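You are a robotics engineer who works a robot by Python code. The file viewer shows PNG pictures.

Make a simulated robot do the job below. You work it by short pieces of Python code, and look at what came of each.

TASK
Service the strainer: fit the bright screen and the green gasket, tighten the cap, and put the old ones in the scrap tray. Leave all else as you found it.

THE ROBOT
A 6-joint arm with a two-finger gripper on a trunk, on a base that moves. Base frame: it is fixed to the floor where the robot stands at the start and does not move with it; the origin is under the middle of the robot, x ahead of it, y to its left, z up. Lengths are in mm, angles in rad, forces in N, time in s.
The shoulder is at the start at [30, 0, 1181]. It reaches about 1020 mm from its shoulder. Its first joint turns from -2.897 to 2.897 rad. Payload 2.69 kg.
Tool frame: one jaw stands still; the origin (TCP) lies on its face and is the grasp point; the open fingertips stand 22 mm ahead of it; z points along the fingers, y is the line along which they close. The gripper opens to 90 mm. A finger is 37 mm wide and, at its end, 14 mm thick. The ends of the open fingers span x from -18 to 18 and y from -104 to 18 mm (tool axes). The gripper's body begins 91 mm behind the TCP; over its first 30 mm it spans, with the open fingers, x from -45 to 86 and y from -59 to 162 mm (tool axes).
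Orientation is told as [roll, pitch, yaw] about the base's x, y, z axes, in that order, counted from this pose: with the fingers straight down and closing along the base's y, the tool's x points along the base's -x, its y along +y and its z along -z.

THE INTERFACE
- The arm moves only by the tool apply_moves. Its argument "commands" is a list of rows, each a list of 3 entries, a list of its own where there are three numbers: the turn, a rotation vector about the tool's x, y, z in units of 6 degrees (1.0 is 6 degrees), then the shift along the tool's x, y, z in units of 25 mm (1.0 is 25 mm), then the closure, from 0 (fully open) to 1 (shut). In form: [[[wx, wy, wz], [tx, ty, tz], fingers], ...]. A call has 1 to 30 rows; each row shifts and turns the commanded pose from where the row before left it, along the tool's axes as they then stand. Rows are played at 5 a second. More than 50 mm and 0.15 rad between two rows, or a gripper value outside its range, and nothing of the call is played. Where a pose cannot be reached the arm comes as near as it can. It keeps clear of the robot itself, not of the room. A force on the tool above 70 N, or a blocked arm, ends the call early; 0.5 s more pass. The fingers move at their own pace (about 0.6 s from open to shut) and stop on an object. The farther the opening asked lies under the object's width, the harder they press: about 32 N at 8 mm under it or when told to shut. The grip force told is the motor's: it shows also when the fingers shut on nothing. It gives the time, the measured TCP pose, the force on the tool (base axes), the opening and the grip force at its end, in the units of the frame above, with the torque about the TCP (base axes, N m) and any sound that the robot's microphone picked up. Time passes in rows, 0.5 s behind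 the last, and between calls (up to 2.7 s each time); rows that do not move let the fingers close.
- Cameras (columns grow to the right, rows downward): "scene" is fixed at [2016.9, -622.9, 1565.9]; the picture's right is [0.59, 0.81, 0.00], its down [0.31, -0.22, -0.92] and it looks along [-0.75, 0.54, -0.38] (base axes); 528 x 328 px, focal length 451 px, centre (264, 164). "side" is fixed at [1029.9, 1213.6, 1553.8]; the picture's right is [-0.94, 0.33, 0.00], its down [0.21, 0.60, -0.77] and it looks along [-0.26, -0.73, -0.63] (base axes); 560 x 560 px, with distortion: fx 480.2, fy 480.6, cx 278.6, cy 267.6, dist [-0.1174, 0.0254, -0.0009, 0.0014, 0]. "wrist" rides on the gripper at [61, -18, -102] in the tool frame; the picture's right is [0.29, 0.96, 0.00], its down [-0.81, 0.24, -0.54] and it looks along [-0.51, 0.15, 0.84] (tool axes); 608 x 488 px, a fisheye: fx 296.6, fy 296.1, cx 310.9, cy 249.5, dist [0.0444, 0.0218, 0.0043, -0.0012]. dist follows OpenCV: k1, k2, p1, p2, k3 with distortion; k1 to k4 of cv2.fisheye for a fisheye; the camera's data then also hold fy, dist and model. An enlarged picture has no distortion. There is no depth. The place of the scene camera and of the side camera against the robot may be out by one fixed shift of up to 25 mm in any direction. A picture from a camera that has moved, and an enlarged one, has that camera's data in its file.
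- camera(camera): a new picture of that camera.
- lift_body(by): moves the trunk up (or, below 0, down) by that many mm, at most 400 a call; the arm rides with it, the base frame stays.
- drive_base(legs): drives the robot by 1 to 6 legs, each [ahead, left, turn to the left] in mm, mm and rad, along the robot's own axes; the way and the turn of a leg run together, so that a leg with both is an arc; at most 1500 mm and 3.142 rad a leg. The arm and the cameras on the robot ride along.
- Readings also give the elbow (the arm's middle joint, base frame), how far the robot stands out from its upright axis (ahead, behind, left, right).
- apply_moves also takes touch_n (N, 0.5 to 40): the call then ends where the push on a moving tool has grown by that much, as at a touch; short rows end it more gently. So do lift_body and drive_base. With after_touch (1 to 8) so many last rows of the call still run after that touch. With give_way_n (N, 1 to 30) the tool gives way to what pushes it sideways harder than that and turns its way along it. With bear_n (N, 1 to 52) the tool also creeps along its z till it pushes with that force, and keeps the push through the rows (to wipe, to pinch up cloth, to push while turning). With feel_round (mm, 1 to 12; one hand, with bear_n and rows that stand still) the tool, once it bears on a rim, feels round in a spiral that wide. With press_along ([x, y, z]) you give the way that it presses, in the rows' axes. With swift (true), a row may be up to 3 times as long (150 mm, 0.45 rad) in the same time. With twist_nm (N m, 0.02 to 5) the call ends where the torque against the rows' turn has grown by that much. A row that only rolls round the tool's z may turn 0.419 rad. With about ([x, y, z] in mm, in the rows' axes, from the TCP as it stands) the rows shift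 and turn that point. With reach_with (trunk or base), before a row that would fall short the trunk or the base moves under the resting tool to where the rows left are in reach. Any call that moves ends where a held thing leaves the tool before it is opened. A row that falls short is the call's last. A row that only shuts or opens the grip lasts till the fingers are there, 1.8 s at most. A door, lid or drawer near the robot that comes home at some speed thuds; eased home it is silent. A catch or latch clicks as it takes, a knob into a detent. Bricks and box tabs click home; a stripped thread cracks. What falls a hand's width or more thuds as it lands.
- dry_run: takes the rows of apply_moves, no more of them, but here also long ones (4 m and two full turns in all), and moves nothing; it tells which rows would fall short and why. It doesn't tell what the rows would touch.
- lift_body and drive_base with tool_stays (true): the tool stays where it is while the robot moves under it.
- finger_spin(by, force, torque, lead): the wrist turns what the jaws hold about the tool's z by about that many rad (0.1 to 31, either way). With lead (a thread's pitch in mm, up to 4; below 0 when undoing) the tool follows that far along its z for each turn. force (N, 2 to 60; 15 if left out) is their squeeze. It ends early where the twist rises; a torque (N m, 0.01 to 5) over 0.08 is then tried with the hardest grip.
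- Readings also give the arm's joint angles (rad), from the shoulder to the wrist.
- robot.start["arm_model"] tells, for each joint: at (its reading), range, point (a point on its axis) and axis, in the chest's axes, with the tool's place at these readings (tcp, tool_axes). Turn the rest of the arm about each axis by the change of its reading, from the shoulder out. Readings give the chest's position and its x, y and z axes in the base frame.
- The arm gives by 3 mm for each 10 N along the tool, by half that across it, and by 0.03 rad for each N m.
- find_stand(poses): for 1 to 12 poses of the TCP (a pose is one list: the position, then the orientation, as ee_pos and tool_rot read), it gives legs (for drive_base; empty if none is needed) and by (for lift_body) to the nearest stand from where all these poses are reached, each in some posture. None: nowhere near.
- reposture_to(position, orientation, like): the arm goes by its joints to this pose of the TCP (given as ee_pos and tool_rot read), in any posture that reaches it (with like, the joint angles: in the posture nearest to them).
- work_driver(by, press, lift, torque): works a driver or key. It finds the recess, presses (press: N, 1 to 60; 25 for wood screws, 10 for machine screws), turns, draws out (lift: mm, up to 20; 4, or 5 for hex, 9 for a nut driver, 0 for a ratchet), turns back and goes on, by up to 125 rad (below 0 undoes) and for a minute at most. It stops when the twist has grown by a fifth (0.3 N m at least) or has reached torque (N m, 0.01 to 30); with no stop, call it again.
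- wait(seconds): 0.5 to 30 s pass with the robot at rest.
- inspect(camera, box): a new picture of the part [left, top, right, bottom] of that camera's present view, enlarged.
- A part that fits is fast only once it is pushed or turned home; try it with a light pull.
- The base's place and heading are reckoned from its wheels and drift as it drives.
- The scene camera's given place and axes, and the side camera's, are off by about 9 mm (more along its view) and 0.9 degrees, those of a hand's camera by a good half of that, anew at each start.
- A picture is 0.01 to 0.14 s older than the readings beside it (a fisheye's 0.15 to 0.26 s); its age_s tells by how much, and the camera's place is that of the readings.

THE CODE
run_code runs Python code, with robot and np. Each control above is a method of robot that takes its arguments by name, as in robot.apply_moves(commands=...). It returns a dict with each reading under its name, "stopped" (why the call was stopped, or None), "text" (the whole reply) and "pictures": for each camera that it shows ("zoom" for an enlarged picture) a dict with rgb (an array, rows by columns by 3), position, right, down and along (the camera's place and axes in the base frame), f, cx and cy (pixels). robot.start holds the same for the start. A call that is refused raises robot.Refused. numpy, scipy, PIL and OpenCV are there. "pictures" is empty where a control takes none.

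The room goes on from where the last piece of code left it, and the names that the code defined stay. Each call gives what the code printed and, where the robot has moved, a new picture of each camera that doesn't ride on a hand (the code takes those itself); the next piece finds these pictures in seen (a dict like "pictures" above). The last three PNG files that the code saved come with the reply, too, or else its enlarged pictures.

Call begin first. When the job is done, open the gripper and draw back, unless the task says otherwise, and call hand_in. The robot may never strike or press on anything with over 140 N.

Request:
begin()

```text
The code runs in /workdir/runs/start0.
time: 0.0
ee_pos: [400.7, -106.0, 924.4]
tool_rot: [0.0, 0.002, 0.0]
ft_force: [-0.2, -0.2, -0.5]
moment: [0.0, -0.01, -0.03]
opening: 90.0
finger_force: 0.0
joint angles: [0.279, 0.527, 0.0, 2.323, 0.002, 0.29, -0.281]
elbow: [260.0, -67.6, 1509.3]
trunk travel left (down, up): [-250.0, 290.0]
robot x, y, heading: [-0.0, 2.9, 0.001]
stands out: [484.0, 270.0, 270.0, 270.0]
chest position: [2.1, -1.2, 1180.8]
chest axes: [[1.0, 0.0, -0.0026], [0.0, 1.0, 0.0006], [0.0026, -0.0006, 1.0]]
at 0 s; pictures: scene, side
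```

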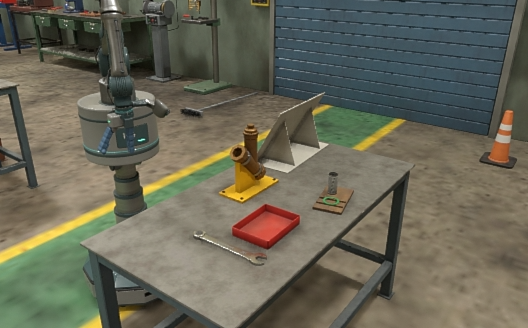

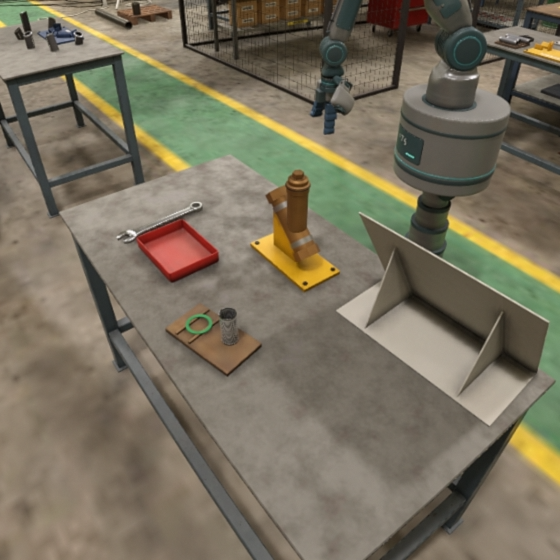

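```python
import json
from PIL import Image
print({k:(v if k not in('pictures',) else None) for k,v in robot.start.items()})
def save(p,name,scale=1):
    im=Image.fromarray(p['rgb'])
    if scale!=1: im=im.resize((int(im.width*scale),int(im.height*scale)),Image.LANCZOS)
    im.save(name)
r=robot.inspect(camera='scene',box=[200,110,300,210]); save(r['pictures']['zoom'],'a.png')
print({k:v for k,v in r['pictures']['zoom'].items() if k!='rgb'}, r['pictures']['zoom']['rgb'].shape)
r=robot.inspect(camera='side',box=[230,160,360,300]); save(r['pictures']['zoom'],'b.png')
r=robot.inspect(camera='side',box=[155,280,275,390]); save(r['pictures']['zoom'],'c.png')
```

```text
{'stopped': None, 'text': 'time: 0.0\nee_pos: [400.7, -106.0, 924.4]\ntool_rot: [0.0, 0.002, 0.0]\nft_force: [-0.2, -0.2, -0.5]\nmoment: [0.0, -0.01, -0.03]\nopening: 90.0\nfinger_force: 0.0\njoint angles: [0.279, 0.527, 0.0, 2.323, 0.002, 0.29, -0.281]\nelbow: [260.0, -67.6, 1509.3]\ntrunk travel left (down, up): [-250.0, 290.0]\nrobot x, y, heading: [-0.0, 2.9, 0.001]\nstands out: [484.0, 270.0, 270.0, 270.0]\nchest position: [2.1, -1.2, 1180.8]\nchest axes: [[1.0, 0.0, -0.0026], [0.0, 1.0, 0.0006], [0.0026, -0.0006, 1.0]]', 'time': 0.0, 'ee_pos': [400.7, -106.0, 924.4], 'tool_rot': [0.0, 0.002, 0.0], 'ft_force': [-0.2, -0.2, -0.5], 'moment': [0.0, -0.01, -0.03], 'opening': 90.0, 'finger_force': 0.0, 'joint angles': [0.279, 0.527, 0.0, 2.323, 0.002, 0.29, -0.281], 'elbow': [260.0, -67.6, 1509.3], 'trunk travel left (down, up)': [-250.0, 290.0], 'robot x, y, heading': [-0.0, 2.9, 0.001], 'stands out': [484.0, 270.0, 270.0, 270.0], 'chest position': [2.1, -1.2, 1180.8], 'chest axes': [[1.0, 0.0, -0.0026], [0.0, 1.0, 0.0006], [0.0026, -0.0006, 1.0]], 'pictures': None, 'arm_model': {'at': [0.27925, 0.52779, 0.0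, 2.32251, 0.00105, 0.2899, -0.2803], 'range': [[-2.86234, 2.86234], [-1.46608, 2.05949], [0.0, 0.0], [0.03491, 2.56563], [-2.86234, 2.86234], [-2.00713, 2.00713], [-3.00197, 3.00197]], 'point': [[27.4, 0.6, -172.4], [27.0, 0.7, 0.7], [85.6, -16.1, 106.0], [255.3, -64.8, 331.9], [325.1, -84.8, 228.7], [396.0, -105.1, -15.0], [396.3, -105.1, -85.0]], 'axis': [[0.0026, -0.0006, -1.0], [0.2756, 0.9613, 0.0001], [0.0, 0.0, 0.0], [0.2756, 0.9613, 0.0001], [0.2786, -0.0798, -0.9571], [0.2766, 0.961, 0.0004], [0.004, -0.0007, -1.0]], 'slides': [False, False, False, False, False, False, False], 'tcp': [396.9, -105.2, -253.0], 'tool_axes': [[-1.0, 0.0, -0.004], [0.0, 1.0, -0.0007], [0.004, -0.0007, -1.0]]}}
{'position': array([2016.9, -622.9, 1565.9]), 'right': array([0.5875, 0.8092, 0.    ]), 'down': array([ 0.3097, -0.2249, -0.9239]), 'along': array([-0.7476,  0.5427, -0.3828]), 'f': 1477.9, 'cx': 309.9, 'cy': 177.1, 'age_s': 0.047} (328, 528, 3)
at 0 s; pictures: a.png, b.png, c.png
```

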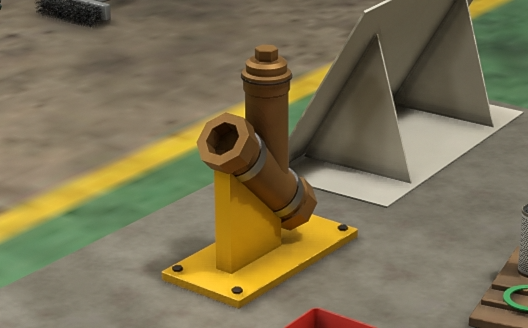

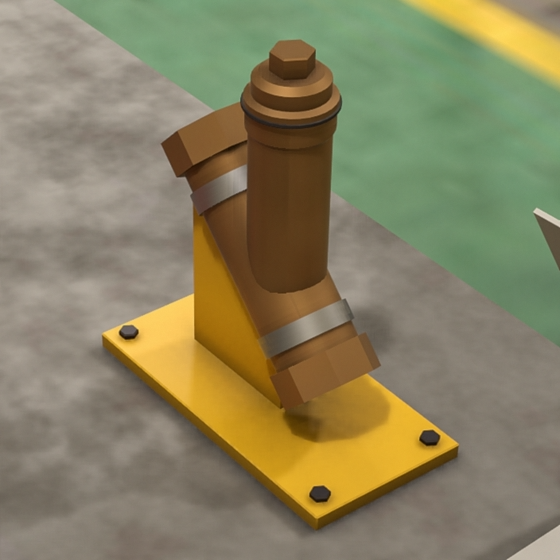

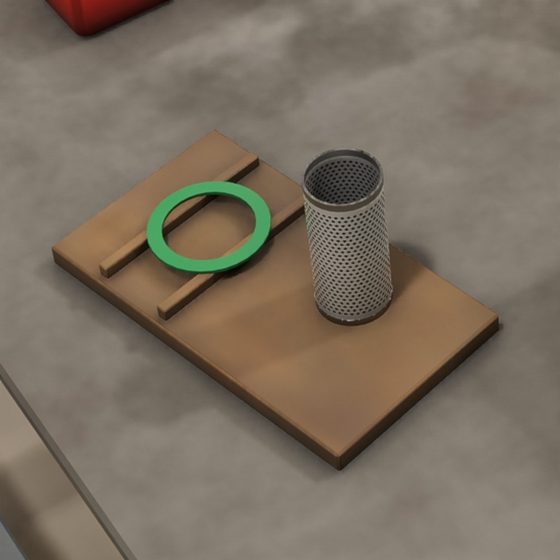

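```python
r=robot.inspect(camera='side',box=[105,180,235,290]); save(r['pictures']['zoom'],'a.png')
r=robot.inspect(camera='scene',box=[180,195,310,275]); save(r['pictures']['zoom'],'b.png')
r=robot.camera(camera='wrist'); save(r['pictures']['wrist'],'c.png')
print({k:v for k,v in r['pictures']['wrist'].items() if k!='rgb'})
print({k:v for k,v in robot.start['pictures']['side'].items() if k!='rgb'})
print({k:v for k,v in robot.start['pictures']['scene'].items() if k!='rgb'})
```

```text
{'position': array([ 341.6, -124.7, 1028.5]), 'right': array([-0.2874,  0.9578,  0.001 ]), 'down': array([0.8088, 0.2421, 0.536 ]), 'along': array([ 0.5131,  0.1549, -0.8443]), 'f': 296.6, 'cx': 310.9, 'cy': 249.5, 'fy': 296.1, 'dist': array([ 0.0444,  0.0218,  0.0043, -0.0012]), 'model': 'fisheye', 'age_s': 0.191}
{'position': array([1029.9, 1213.6, 1553.8]), 'right': array([-0.9432,  0.3321,  0.    ]), 'down': array([ 0.2105,  0.5978, -0.7736]), 'along': array([-0.2569, -0.7297, -0.6337]), 'f': 480.2, 'cx': 278.6, 'cy': 267.6, 'fy': 480.6, 'dist': array([-0.1174,  0.0254, -0.0009,  0.0014,  0.    ]), 'model': 'radial', 'age_s': 0.044}
{'position': array([2016.9, -622.9, 1565.9]), 'right': array([0.5875, 0.8092, 0.    ]), 'down': array([ 0.3097, -0.2249, -0.9239]), 'along': array([-0.7476,  0.5427, -0.3828]), 'f': 450.6, 'cx': 264.0, 'cy': 164.0, 'age_s': 0.047}
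at 0 s; pictures: a.png, b.png, c.png
```

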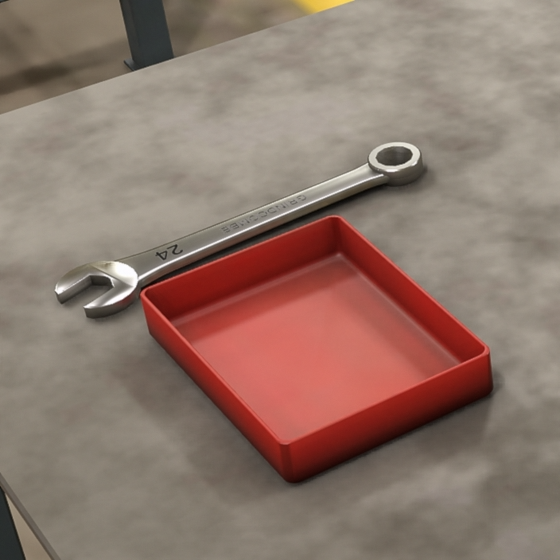

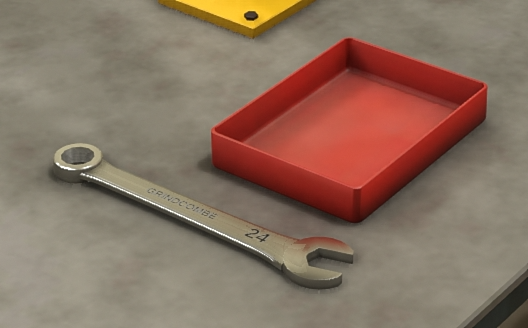

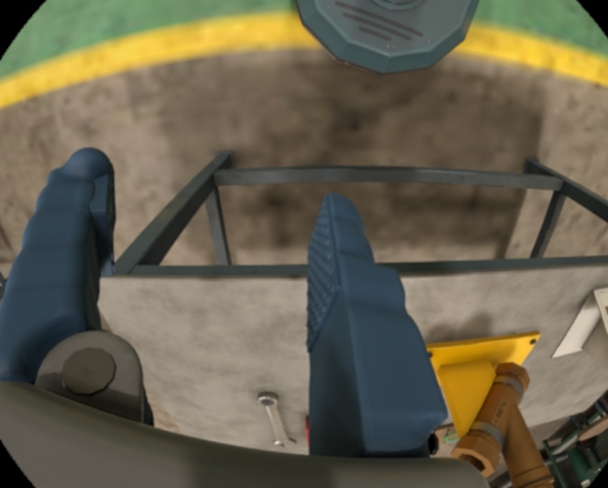

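```python
import cv2
from scipy.spatial.transform import Rotation as Rot
np.set_printoptions(precision=3,suppress=True,linewidth=150)
def camK(p):
    return np.array([[p['f'],0,p['cx']],[0,p.get('fy',p['f']),p['cy']],[0,0,1.]])
def camR(p): return np.array([p['right'],p['down'],p['along']],float)
def ray(p,uv):
    uv=np.array(uv,float).reshape(-1,1,2); K=camK(p)
    m=p.get('model')
    if m=='fisheye': n=cv2.fisheye.undistortPoints(uv,K,np.array(p['dist'],float))
    elif m=='radial': n=cv2.undistortPoints(uv,K,np.array(p['dist'],float))
    else: n=cv2.undistortPoints(uv,K,None)
    n=n.reshape(-1,2); d=np.c_[n,np.ones(len(n))]@camR(p)
    d/=np.linalg.norm(d,axis=1)[:,None]
    return d if len(d)>1 else d[0]
def proj(p,X):
    X=np.array(X,float).reshape(-1,3); c=(X-p['position'])@camR(p).T; K=camK(p); m=p.get('model')
    if m=='fisheye': uv,_=cv2.fisheye.projectPoints(c.reshape(-1,1,3),np.zeros(3),np.zeros(3),K,np.array(p['dist'],float))
    elif m=='radial': uv,_=cv2.projectPoints(c,np.zeros(3),np.zeros(3),K,np.array(p['dist'],float))
    else: uv,_=cv2.projectPoints(c,np.zeros(3),np.zeros(3),K,None)
    uv=uv.reshape(-1,2); return uv if len(uv)>1 else uv[0]
def onz(p,uv,z):
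    d=ray(p,uv); o=np.array(p['position'],float)
    if d.ndim==1: return o+d*(z-o[2])/d[2]
    return o+d*((z-o[2])/d[:,2])[:,None]
def tri(obs):
    A=np.zeros((3,3));b=np.zeros(3);L=[]
    for p,uv in obs:
        d=ray(p,uv);o=np.array(p['position'],float);M=np.eye(3)-np.outer(d,d);A+=M;b+=M@o;L.append((M,o))
    X=np.linalg.solve(A,b); return X,[round(float(np.linalg.norm(M@(X-o))),1) for M,o in L]
SC=robot.start['pictures']['scene'];SD=robot.start['pictures']['side']
def zz(box,uv,W,H):
    l,t,r_,b=box; s=max((r_-l)/W,(b-t)/H); return [(l+r_)/2+(uv[0]-W/2)*s,(t+b)/2+(uv[1]-H/2)*s]
pts={'cap':(zz([200,110,300,210],(266,49),528,328),zz([230,160,360,300],(292,52),560,560)),
'ring':(zz([180,195,310,275],(77,154),528,328),zz([105,180,235,290],(394,155),560,560)),
'jaw':(zz([180,195,310,275],(328,262),528,328),zz([105,180,235,290],(88,288),560,560)),
'tray1':(zz([180,195,310,275],(212,130),528,328),zz([105,180,235,290],(335,216),560,560)),
'tray2':(zz([180,195,310,275],(358,189),528,328),zz([105,180,235,290],(141,291),560,560)),
'tray3':(zz([180,195,310,275],(486,84),528,328),zz([105,180,235,290],(283,445),560,560)),
'tray4':(zz([180,195,310,275],(349,38),528,328),zz([105,180,235,290],(490,349),560,560)),
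'screen':((333,174),zz([155,280,275,390],(343,177),560,560)),
'gasket':((331,200),zz([155,280,275,390],(209,226),560,560)),
'tabc1':((81,243),(231,155)),'tabc2':((415,164),(330,600)),
}
for k,(a,b) in pts.items(): print(k,*tri([(SC,a),(SD,b)]))
```

```text
cap [ 659.742  304.623 1038.424] [8.6, 8.6]
ring [850.893 -38.417 783.919] [4.4, 4.4]
jaw [1076.587   46.649  775.414] [0.9, 0.9]
tray1 [908.249  54.743 802.595] [3.2, 3.2]
tray2 [1042.717  100.031  801.525] [0.3, 0.3]
tray3 [980.969 282.892 804.956] [1.6, 1.6]
tray4 [847.953 236.11  806.511] [2.1, 2.1]
screen [893.12  522.837 866.656] [2.8, 2.8]
gasket [948.213 464.073 796.098] [1.9, 1.9]
tabc1 [ 657.343 -367.001  767.802] [3.0, 3.0]
tabc2 [ 891.411 1048.354  779.704] [4.6, 4.6]
at 0 s; pictures: none, as the robot has not moved
```

```python
r=robot.inspect(camera='scene',box=[40,160,310,328]); save(r['pictures']['zoom'],'a.png')
r=robot.inspect(camera='side',box=[320,190,560,440]); save(r['pictures']['zoom'],'b.png')
save(SC,'c.png',2.5)
for nm,uv in [('c1',(81,243)),('c2',(415,164)),('c3',(237,328))]: print(nm,onz(SC,uv,772))
for nm,uv in [('s1',(231,155)),('s2',(60,210)),('s3',(554,381)),('s4',(306,559)),('s5',(423,559))]: print(nm,onz(SD,uv,772))
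poses=[[660,305,1030,0,0,0.32],[893,523,850,0,0,0.32],[948,464,790,0,0,0.32],[945,168,800,0,0,.32],[960,0,780,0,0,.32]]
print(robot.find_stand(poses=poses))
```

```text
c1 [ 658.853 -368.409  772.   ]
c2 [ 874.738 1065.009  772.   ]
c3 [1277.074 -167.625  772.   ]
s1 [ 662.009 -352.944  772.   ]
s2 [1260.586 -178.165  772.   ]
s3 [300.198 850.552 772.   ]
s4 [905.493 983.914 772.   ]
s5 [ 738.609 1046.75   772.   ]
{'stopped': None, 'text': 'legs: None\nby: None', 'legs': None, 'by': None, 'pictures': {}}
at 0 s; pictures: scene, side, a.png, b.png, c.png
```

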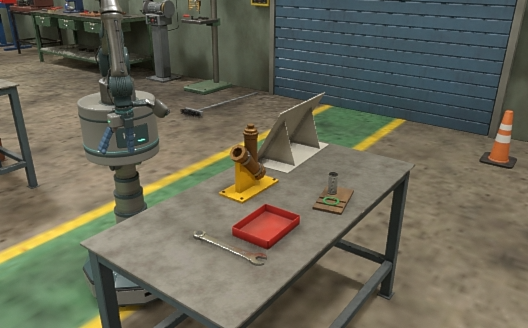

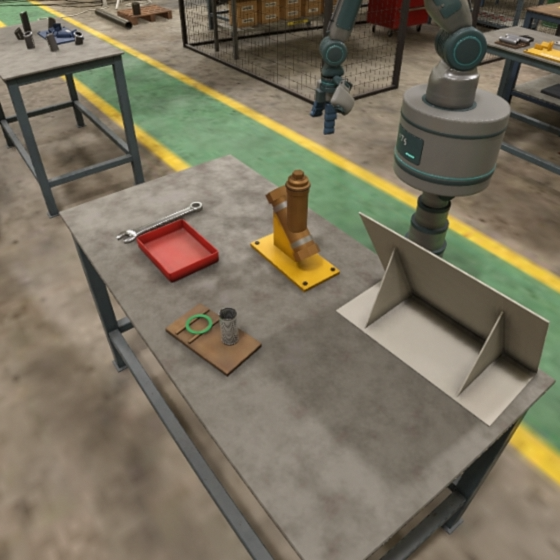

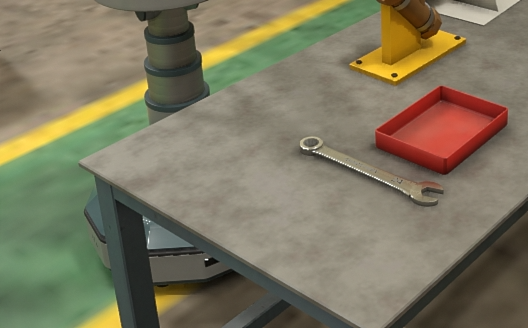

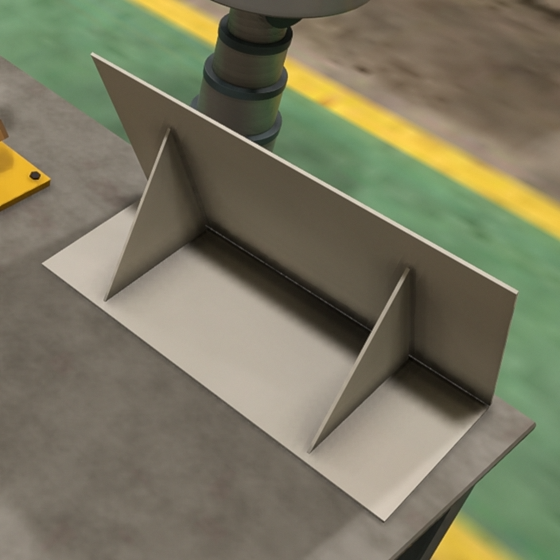

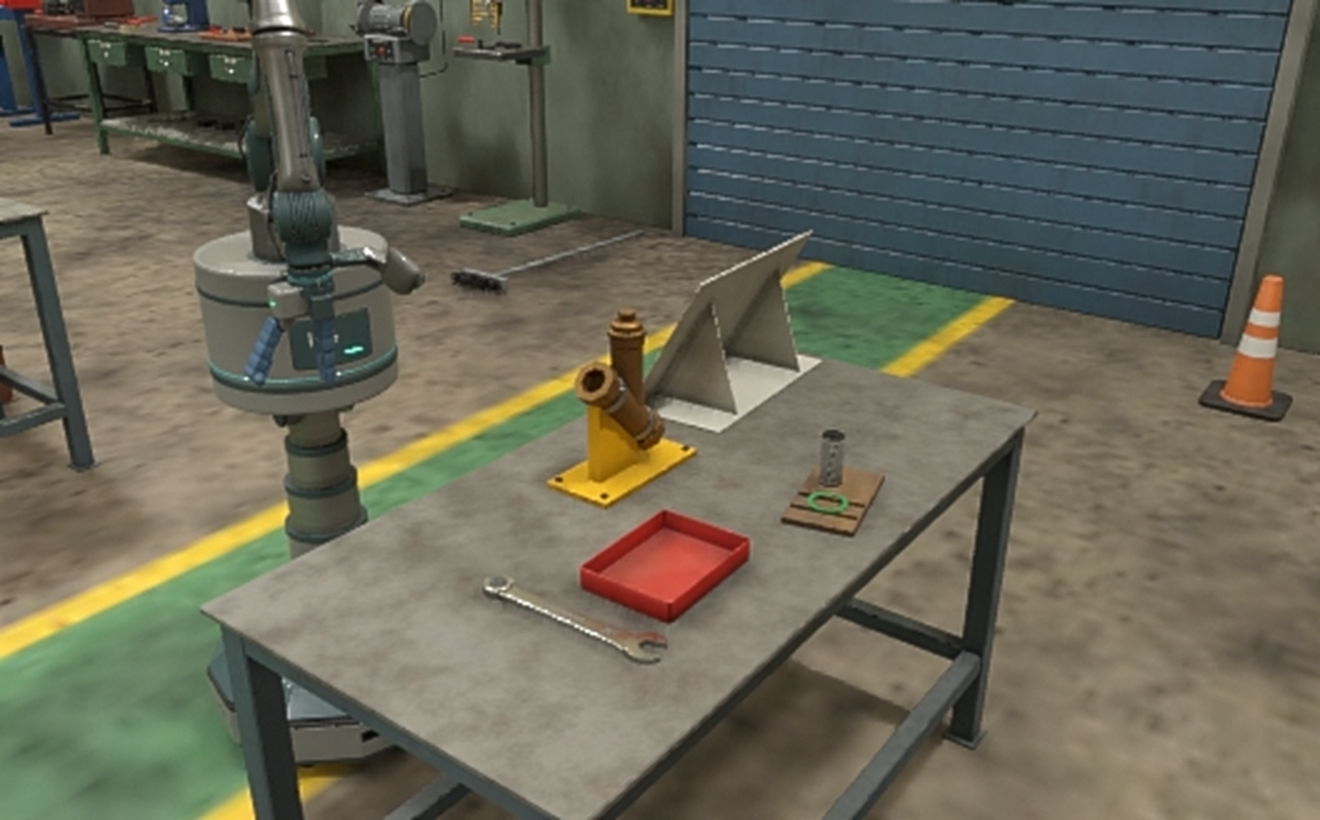

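```python
TH=0.289; nU=np.array([np.cos(TH),np.sin(TH),0]); nV=np.array([-np.sin(TH),np.cos(TH),0])
def uv_(X): return np.array([X@nU,X@nV,X[2]]).round()
for nm,uv in [('leg1',(52,213)),('leg2',(141,208)),('leg3',(45,125)),('cage',(272,108)),('cage2',(185,45)),('cage3',(396,88)),('ourleg',(119,368)),('pallet',(140,20)),('t3leg',(500,100))]: print(nm,onz(SD,uv,0).round(),uv_(onz(SD,uv,0)))
for nm,uv in [('tabL',(33,186)),('cone',(498,162)),('broom',(190,114)),('ourleg',(386,297)),('door',(400,120))]: print(nm,onz(SC,uv,0).round(),uv_(onz(SC,uv,0)))
# top-down floor maps
def topdown(p,z,u0,u1,v0,v1,s):
    us=np.arange(u1,u0,-s);vs=np.arange(v1,v0,-s)
    U,V=np.meshgrid(us,vs,indexing='ij');X=U[...,None]*nU+V[...,None]*nV;X[...,2]=z
    X=X.reshape(-1,3);c=(X-p['position'])@camR(p).T
    uv=proj(p,X); bad=(c[:,2]<=0)|(np.hypot(c[:,0],c[:,1])>1.1*c[:,2]); uv[bad]=-10
    m=uv.reshape(*U.shape,2).astype(np.float32)
    return cv2.remap(p['rgb'],m[...,0],m[...,1],cv2.INTER_LINEAR)
a=topdown(SD,0,-1000,2600,-2400,1800,7);b=topdown(SC,0,-1000,2600,-2400,1800,7)
Image.fromarray(np.hstack([a,b])).save('a.png')
save(SD,'b.png',2)
```

```text
leg1 [ 1537. -1534.     0.] [ 1036. -1909.     0.]
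leg2 [ 1002. -1395.     0.] [  563. -1623.     0.]
leg3 [ 1644. -3043.    -0.] [  708. -3385.    -0.]
cage [ -277. -2676.     0.] [-1029. -2486.     0.]
cage2 [   47. -5134.     0.] [-1418. -4935.     0.]
cage3 [-1601. -2806.     0.] [-2334. -2233.     0.]
ourleg [1240. -177.    0.] [1138. -523.    0.]
pallet [  421. -6969.    -0.] [-1582. -6800.    -0.]
t3leg [-2413. -2243.     0.] [-2953. -1462.     0.]
tabL [-1766.  -195.     0.] [-1748.   316.     0.]
cone [ 181. 3363.    0.] [1132. 3172.    0.]
broom [-2891.  1806.     0.] [-2256.  2555.     0.]
ourleg [ 829. 1038.    0.] [1091.  759.    0.]
door [-1197.  3706.     0.] [ -91. 3894.    0.]
at 0 s; pictures: a.png, b.png
```

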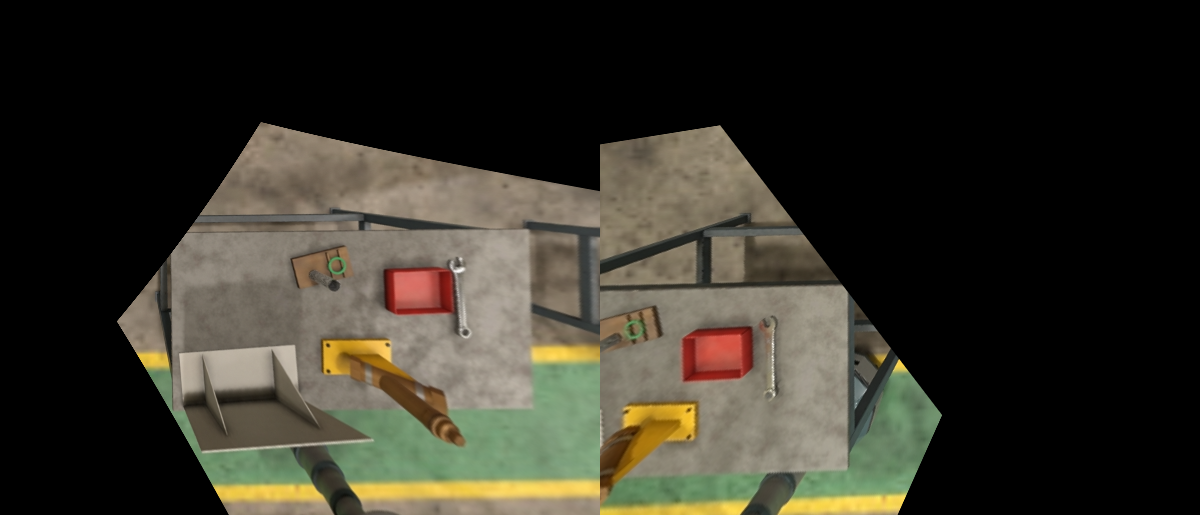

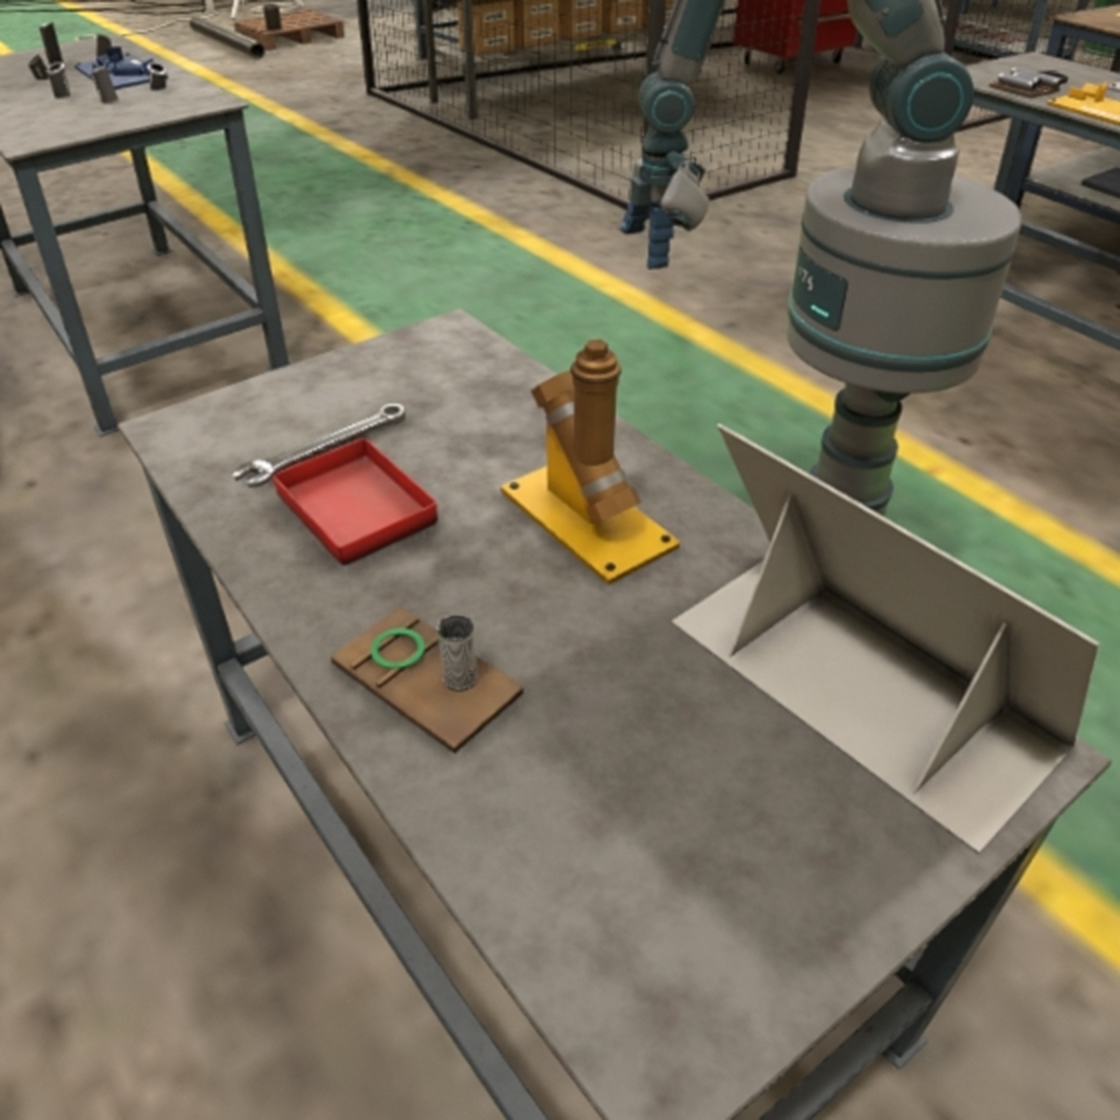

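```python
R0=np.diag([-1.,1,-1])
def rpy2R(rpy): return Rot.from_euler('xyz',rpy).as_matrix()@R0
def R2rpy(R): return Rot.from_matrix(R@R0.T).as_euler('xyz')
S={'r':robot.start,'g':0.0}
def upd(r):
    if 'ee_pos' in r: S['r']=r
    return r
def pose():
    r=S['r']; return np.array(r['ee_pos'],float),rpy2R(r['tool_rot'])
def show(r=None):
    r=r or S['r']
    print('t',r['time'],'pos',r['ee_pos'],'rot',r['tool_rot'],'F',r['ft_force'],'M',r['moment'],'open',r['opening'],'ff',r['finger_force'],'q',r['joint angles'],'STOP:' if r['stopped'] else '',r['stopped'] or '', {k:v for k,v in r.items() if 'sound' in k or 'heard' in k} or '')
def rows_path(poses,g,start=None):
    p,R=start or pose(); rows=[]
    for (p1,R1) in poses:
        w=Rot.from_matrix(R.T@R1).as_rotvec(); t=R.T@(p1-p)
        rows.append([list(w/np.radians(6)),list(t/25),g]); p,R=p1,R1
    return rows
def interp(p0,Ra,p1,Rb,step=30,astep=0.12):
    w=Rot.from_matrix(Ra.T@Rb).as_rotvec()
    n=int(max(1,np.ceil(np.linalg.norm(p1-p0)/step),np.ceil(np.linalg.norm(w)/astep)))
    return [(p0+(p1-p0)*i/n,Ra@Rot.from_rotvec(w*i/n).as_matrix()) for i in range(1,n+1)]
def goto(p=None,R=None,g=None,step=30,astep=0.12,still=0,quiet=False,**kw):
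    p0,Ra=pose(); p=p0 if p is None else np.array(p,float); R=Ra if R is None else (R if np.ndim(R)==2 else rpy2R(R))
    if g is not None: S['g']=g
    rows=rows_path(interp(p0,Ra,p,R,step,astep),S['g'])+[[[0,0,0],[0,0,0],S['g']]]*still
    for i in range(0,len(rows),30):
        r=upd(robot.apply_moves(commands=rows[i:i+30],**kw))
        if r['stopped']: break
    if not quiet: show(r)
    return r
def wrist(name=None,scale=1):
    p=robot.camera(camera='wrist')['pictures']['wrist']
    if name: save(p,name,scale)
    return p
r=goto([420,-60,1100],[0,-0.5,0])
print(r['text']); print(r.keys())
w=wrist('a.png')
```

```text
t 2.7 pos [417.9, -56.7, 1098.8] rot [-0.001, -0.503, -0.003] F [0.0, -0.4, -0.2] M [0.0, 0.01, 0.01] open 90.0 ff 0.0 q [0.211, -0.038, 0.0, 2.546, 0.627, 0.169, -0.805]   
time: 2.7
ee_pos: [417.9, -56.7, 1098.8]
tool_rot: [-0.001, -0.503, -0.003]
ft_force: [0.0, -0.4, -0.2]
moment: [0.0, 0.01, 0.01]
opening: 90.0
finger_force: 0.0
joint angles: [0.211, -0.038, 0.0, 2.546, 0.627, 0.169, -0.805]
elbow: [52.4, -4.4, 1589.3]
joints allow a turn about the tool's z of: [3.84, -2.269]
trunk travel left (down, up): [-250.0, 290.0]
robot x, y, heading: [-0.0, 2.9, 0.001]
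stands out: [442.0, 270.0, 270.0, 270.0]
chest position: [1.2, -0.4, 1180.6]
chest axes: [[1.0, 0.0, -0.0013], [0.0, 1.0, 0.0002], [0.0013, -0.0002, 1.0]]
dict_keys(['stopped', 'text', 'time', 'ee_pos', 'tool_rot', 'ft_force', 'moment', 'opening', 'finger_force', 'joint angles', 'elbow', "joints allow a turn about the tool's z of", 'trunk travel left (down, up)', 'robot x, y, heading', 'stands out', 'chest position', 'chest axes', 'pictures'])
at 3 s; pictures: scene, side, a.png
```

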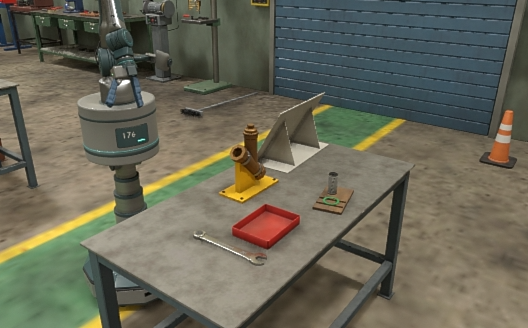

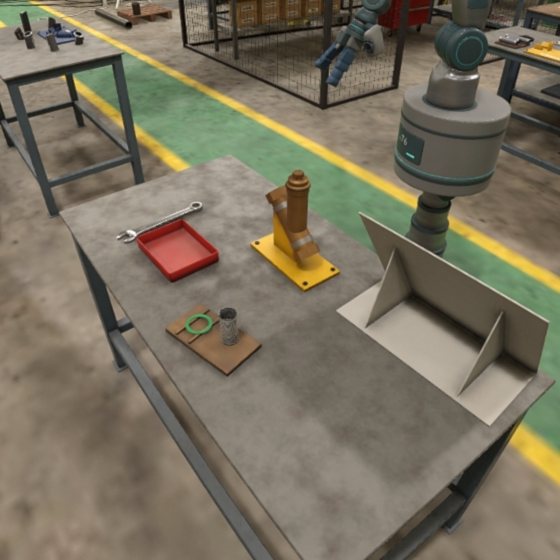

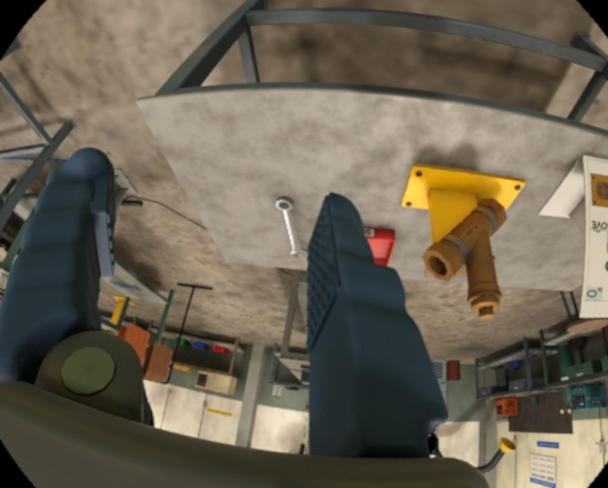

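```python
r=goto([300,380,1100],[0,-0.5,0.75])
w=wrist(); Image.fromarray(w['rgb'][::-1,::-1]).resize((1216,976),Image.LANCZOS).save('a.png')
```

```text
t 3.6 pos [412.3, -29.9, 1102.3] rot [0.001, -0.494, 0.047] F [0.6, 0.5, -0.3] M [-0.02, -0.01, -0.01] open 90.0 ff 0.0 q [0.129, -0.063, 0.0, 2.56, 0.489, 0.175, -0.637]
at 4 s; pictures: scene, side, a.png
```

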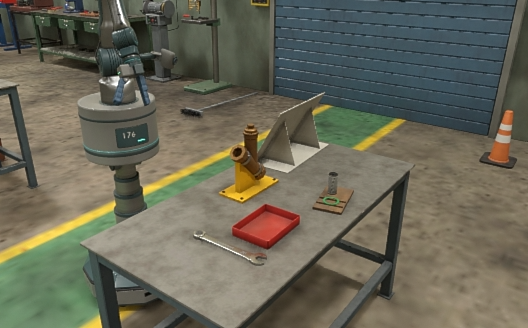

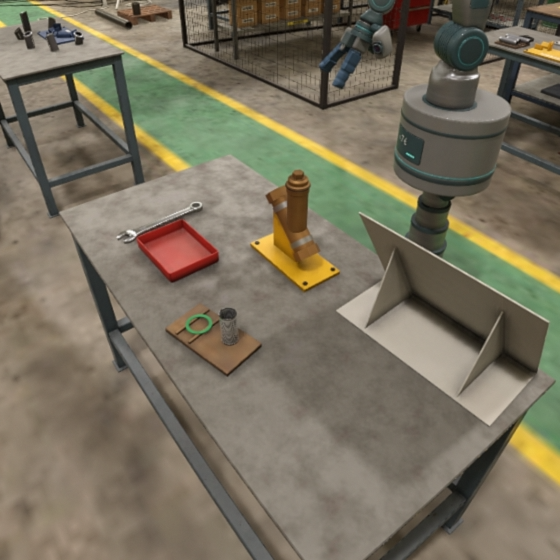

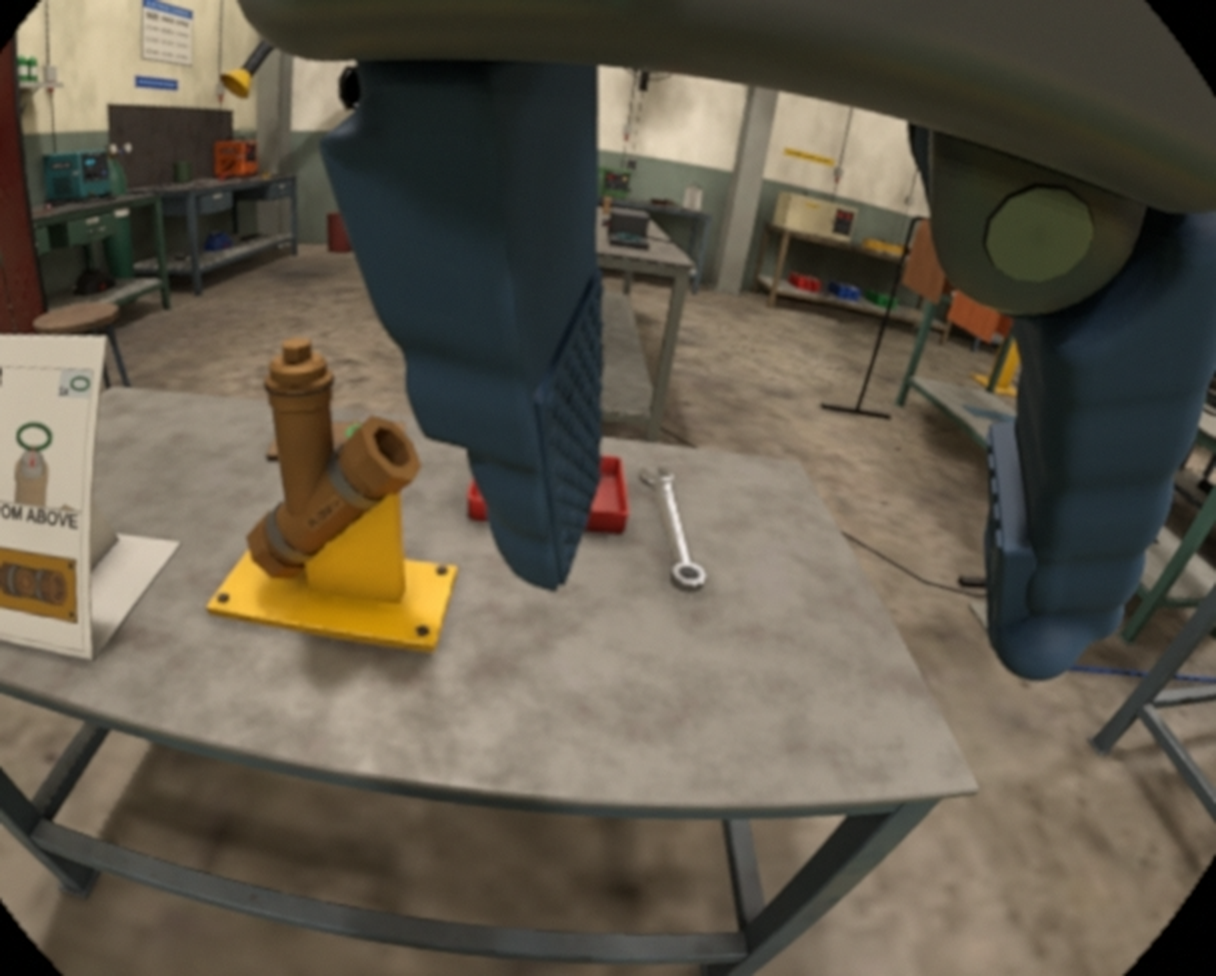

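```python
print(r['text'])
def show(r=None):
    r=r or S['r']
    known={'stopped','text','time','ee_pos','tool_rot','ft_force','moment','opening','finger_force','joint angles','elbow',"joints allow a turn about the tool's z of",'trunk travel left (down, up)','robot x, y, heading','stands out','chest position','chest axes','pictures'}
    extra=[l for l in r['text'].split('\n') if l.split(':')[0] not in known]
    print('t',r['time'],'pos',r['ee_pos'],'rot',r['tool_rot'],'F',r['ft_force'],'M',r['moment'],'open',r['opening'],'ff',r['finger_force'],'q',r['joint angles'],('STOP: '+str(r['stopped'])) if r['stopped'] else '', extra or '')
def dry(p,R,start=None):
    p0,Ra=start or pose(); R=R if np.ndim(R)==2 else rpy2R(R)
    ps=interp(p0,Ra,np.array(p,float),R,60,0.2)
    return robot.dry_run(commands=rows_path(ps[:30],S['g']))['text']
print(dry([480,0,1120],[0,-0.5,0.05]))
print(dry([400,330,1150],[0,-0.4,0.75]))
```

```text
time: 3.6
ee_pos: [412.3, -29.9, 1102.3]
tool_rot: [0.001, -0.494, 0.047]
ft_force: [0.6, 0.5, -0.3]
moment: [-0.02, -0.01, -0.01]
opening: 90.0
finger_force: 0.0
joint angles: [0.129, -0.063, 0.0, 2.56, 0.489, 0.175, -0.637]
elbow: [46.3, 1.5, 1589.7]
out of reach, approached as far as the arm can: row 2 (row 2: joint 3 at its end (1 is at the shoulder); short by 30.0 mm and 0.052 rad)
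joints allow a turn about the tool's z of: [3.665, -2.443]
trunk travel left (down, up): [-250.0, 290.0]
robot x, y, heading: [-0.0, 2.9, 0.001]
stands out: [436.0, 270.0, 270.0, 270.0]
chest position: [1.5, -0.4, 1180.6]
chest axes: [[1.0, 0.0, -0.0016], [0.0, 1.0, 0.0002], [0.0016, -0.0002, 1.0]]
every row is in reach
every row is in reach
at 4 s; pictures: scene, side
```

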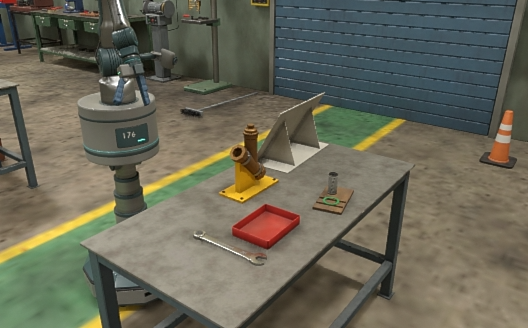

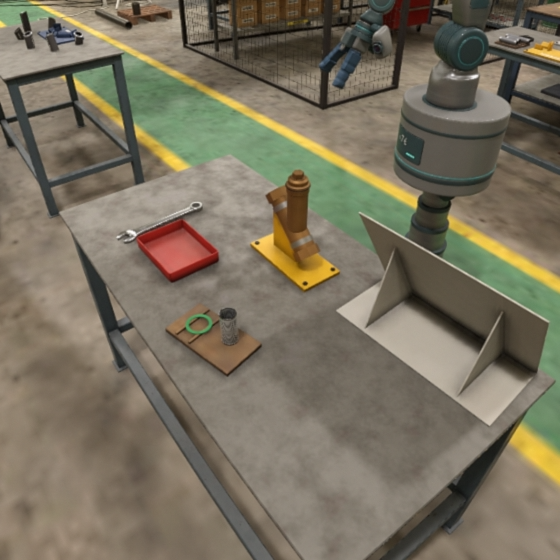

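```python
def W(u,v,z): return u*nU+v*nV+np.array([0,0,z])
r=goto([400,330,1150],[0,-0.4,0.75])
print(dry(W(400,480,1100),[0,-0.8,0.55]))
r=goto(W(400,480,1100),[0,-0.8,0.55])
w=wrist(); Image.fromarray(w['rgb'][::-1,::-1]).resize((1216,976),Image.LANCZOS).save('a.png')
```

```text
t 6.6 pos [401.8, 328.1, 1149.8] rot [-0.005, -0.399, 0.748] F [-0.4, 0.4, -1.4] M [-0.02, -0.03, -0.03] open 90.0 ff 0.1 q [-0.721, 0.119, 0.0, 2.145, 0.014, 0.48, -0.037]  
every row is in reach
t 9.8 pos [245.4, 573.1, 1100.7] rot [0.008, -0.804, 0.548] F [-0.6, 0.4, 0.1] M [0.0, -0.02, 0.01] open 90.0 ff 0.0 q [-1.428, 0.45, 0.0, 1.993, -1.414, 0.59, 2.075]
at 10 s; pictures: scene, side, a.png
```

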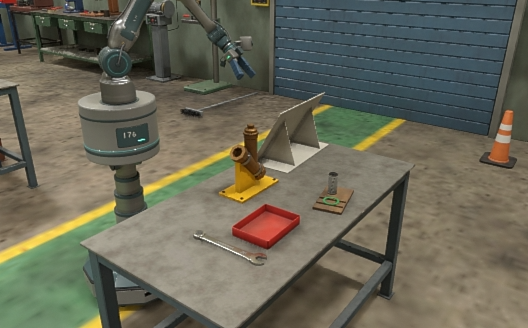

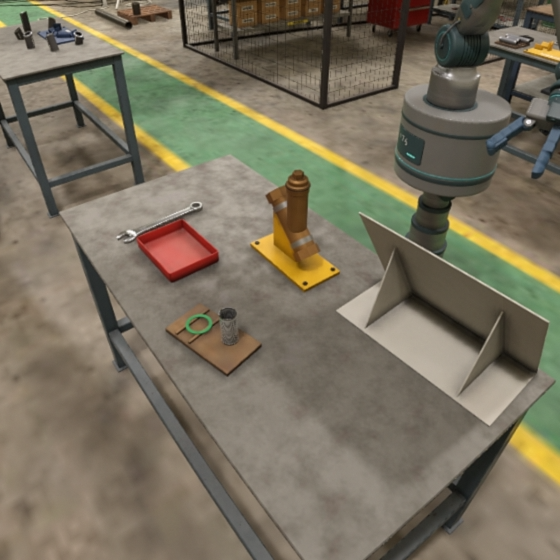

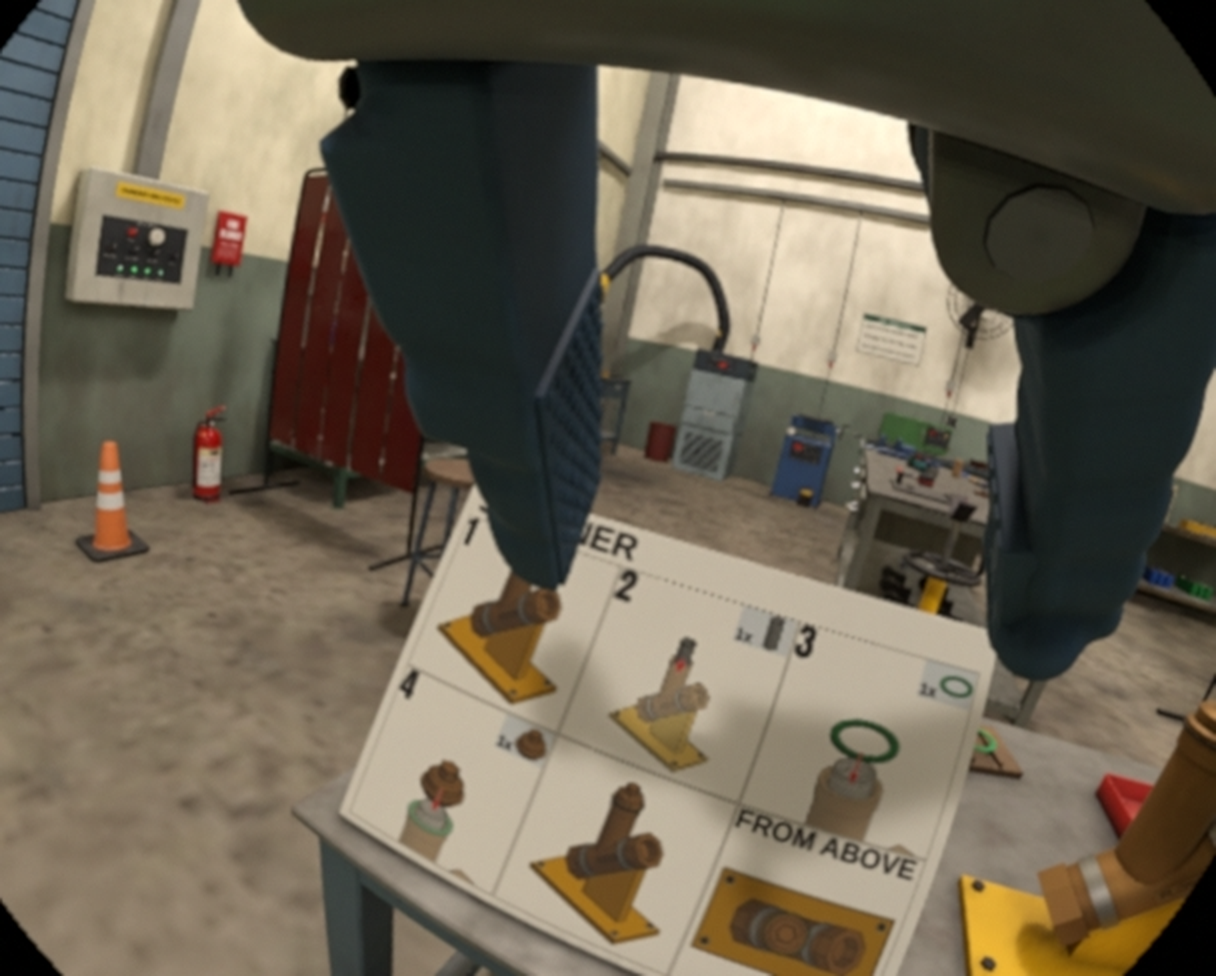

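```python
r=goto(W(420,530,1120),[0,-0.65,0.4])
w=wrist(); Image.fromarray(w['rgb'][::-1,::-1]).resize((1216,976),Image.LANCZOS).save('a.png')
def zoomw(box,name,flip=True,scale=1.6):
    z=robot.inspect(camera='wrist',box=[int(b) for b in box])['pictures']['zoom']
    im=Image.fromarray(z['rgb'][::-1,::-1] if flip else z['rgb']); im=im.resize((int(im.width*scale),int(im.height*scale)),Image.LANCZOS); im.save(name); return z
z=zoomw([100,20,300,220],'b.png'); z=zoomw([260,20,480,220],'c.png')
```

```text
t 10.9 pos [252.6, 627.4, 1120.3] rot [0.0, -0.647, 0.397] F [0.7, 0.0, 0.4] M [0.03, 0.04, 0.04] open 90.0 ff 0.1 q [-1.415, 0.564, 0.0, 1.641, -0.85, 0.756, 1.606]
at 11 s; pictures: scene, side, a.png, b.png, c.png
```

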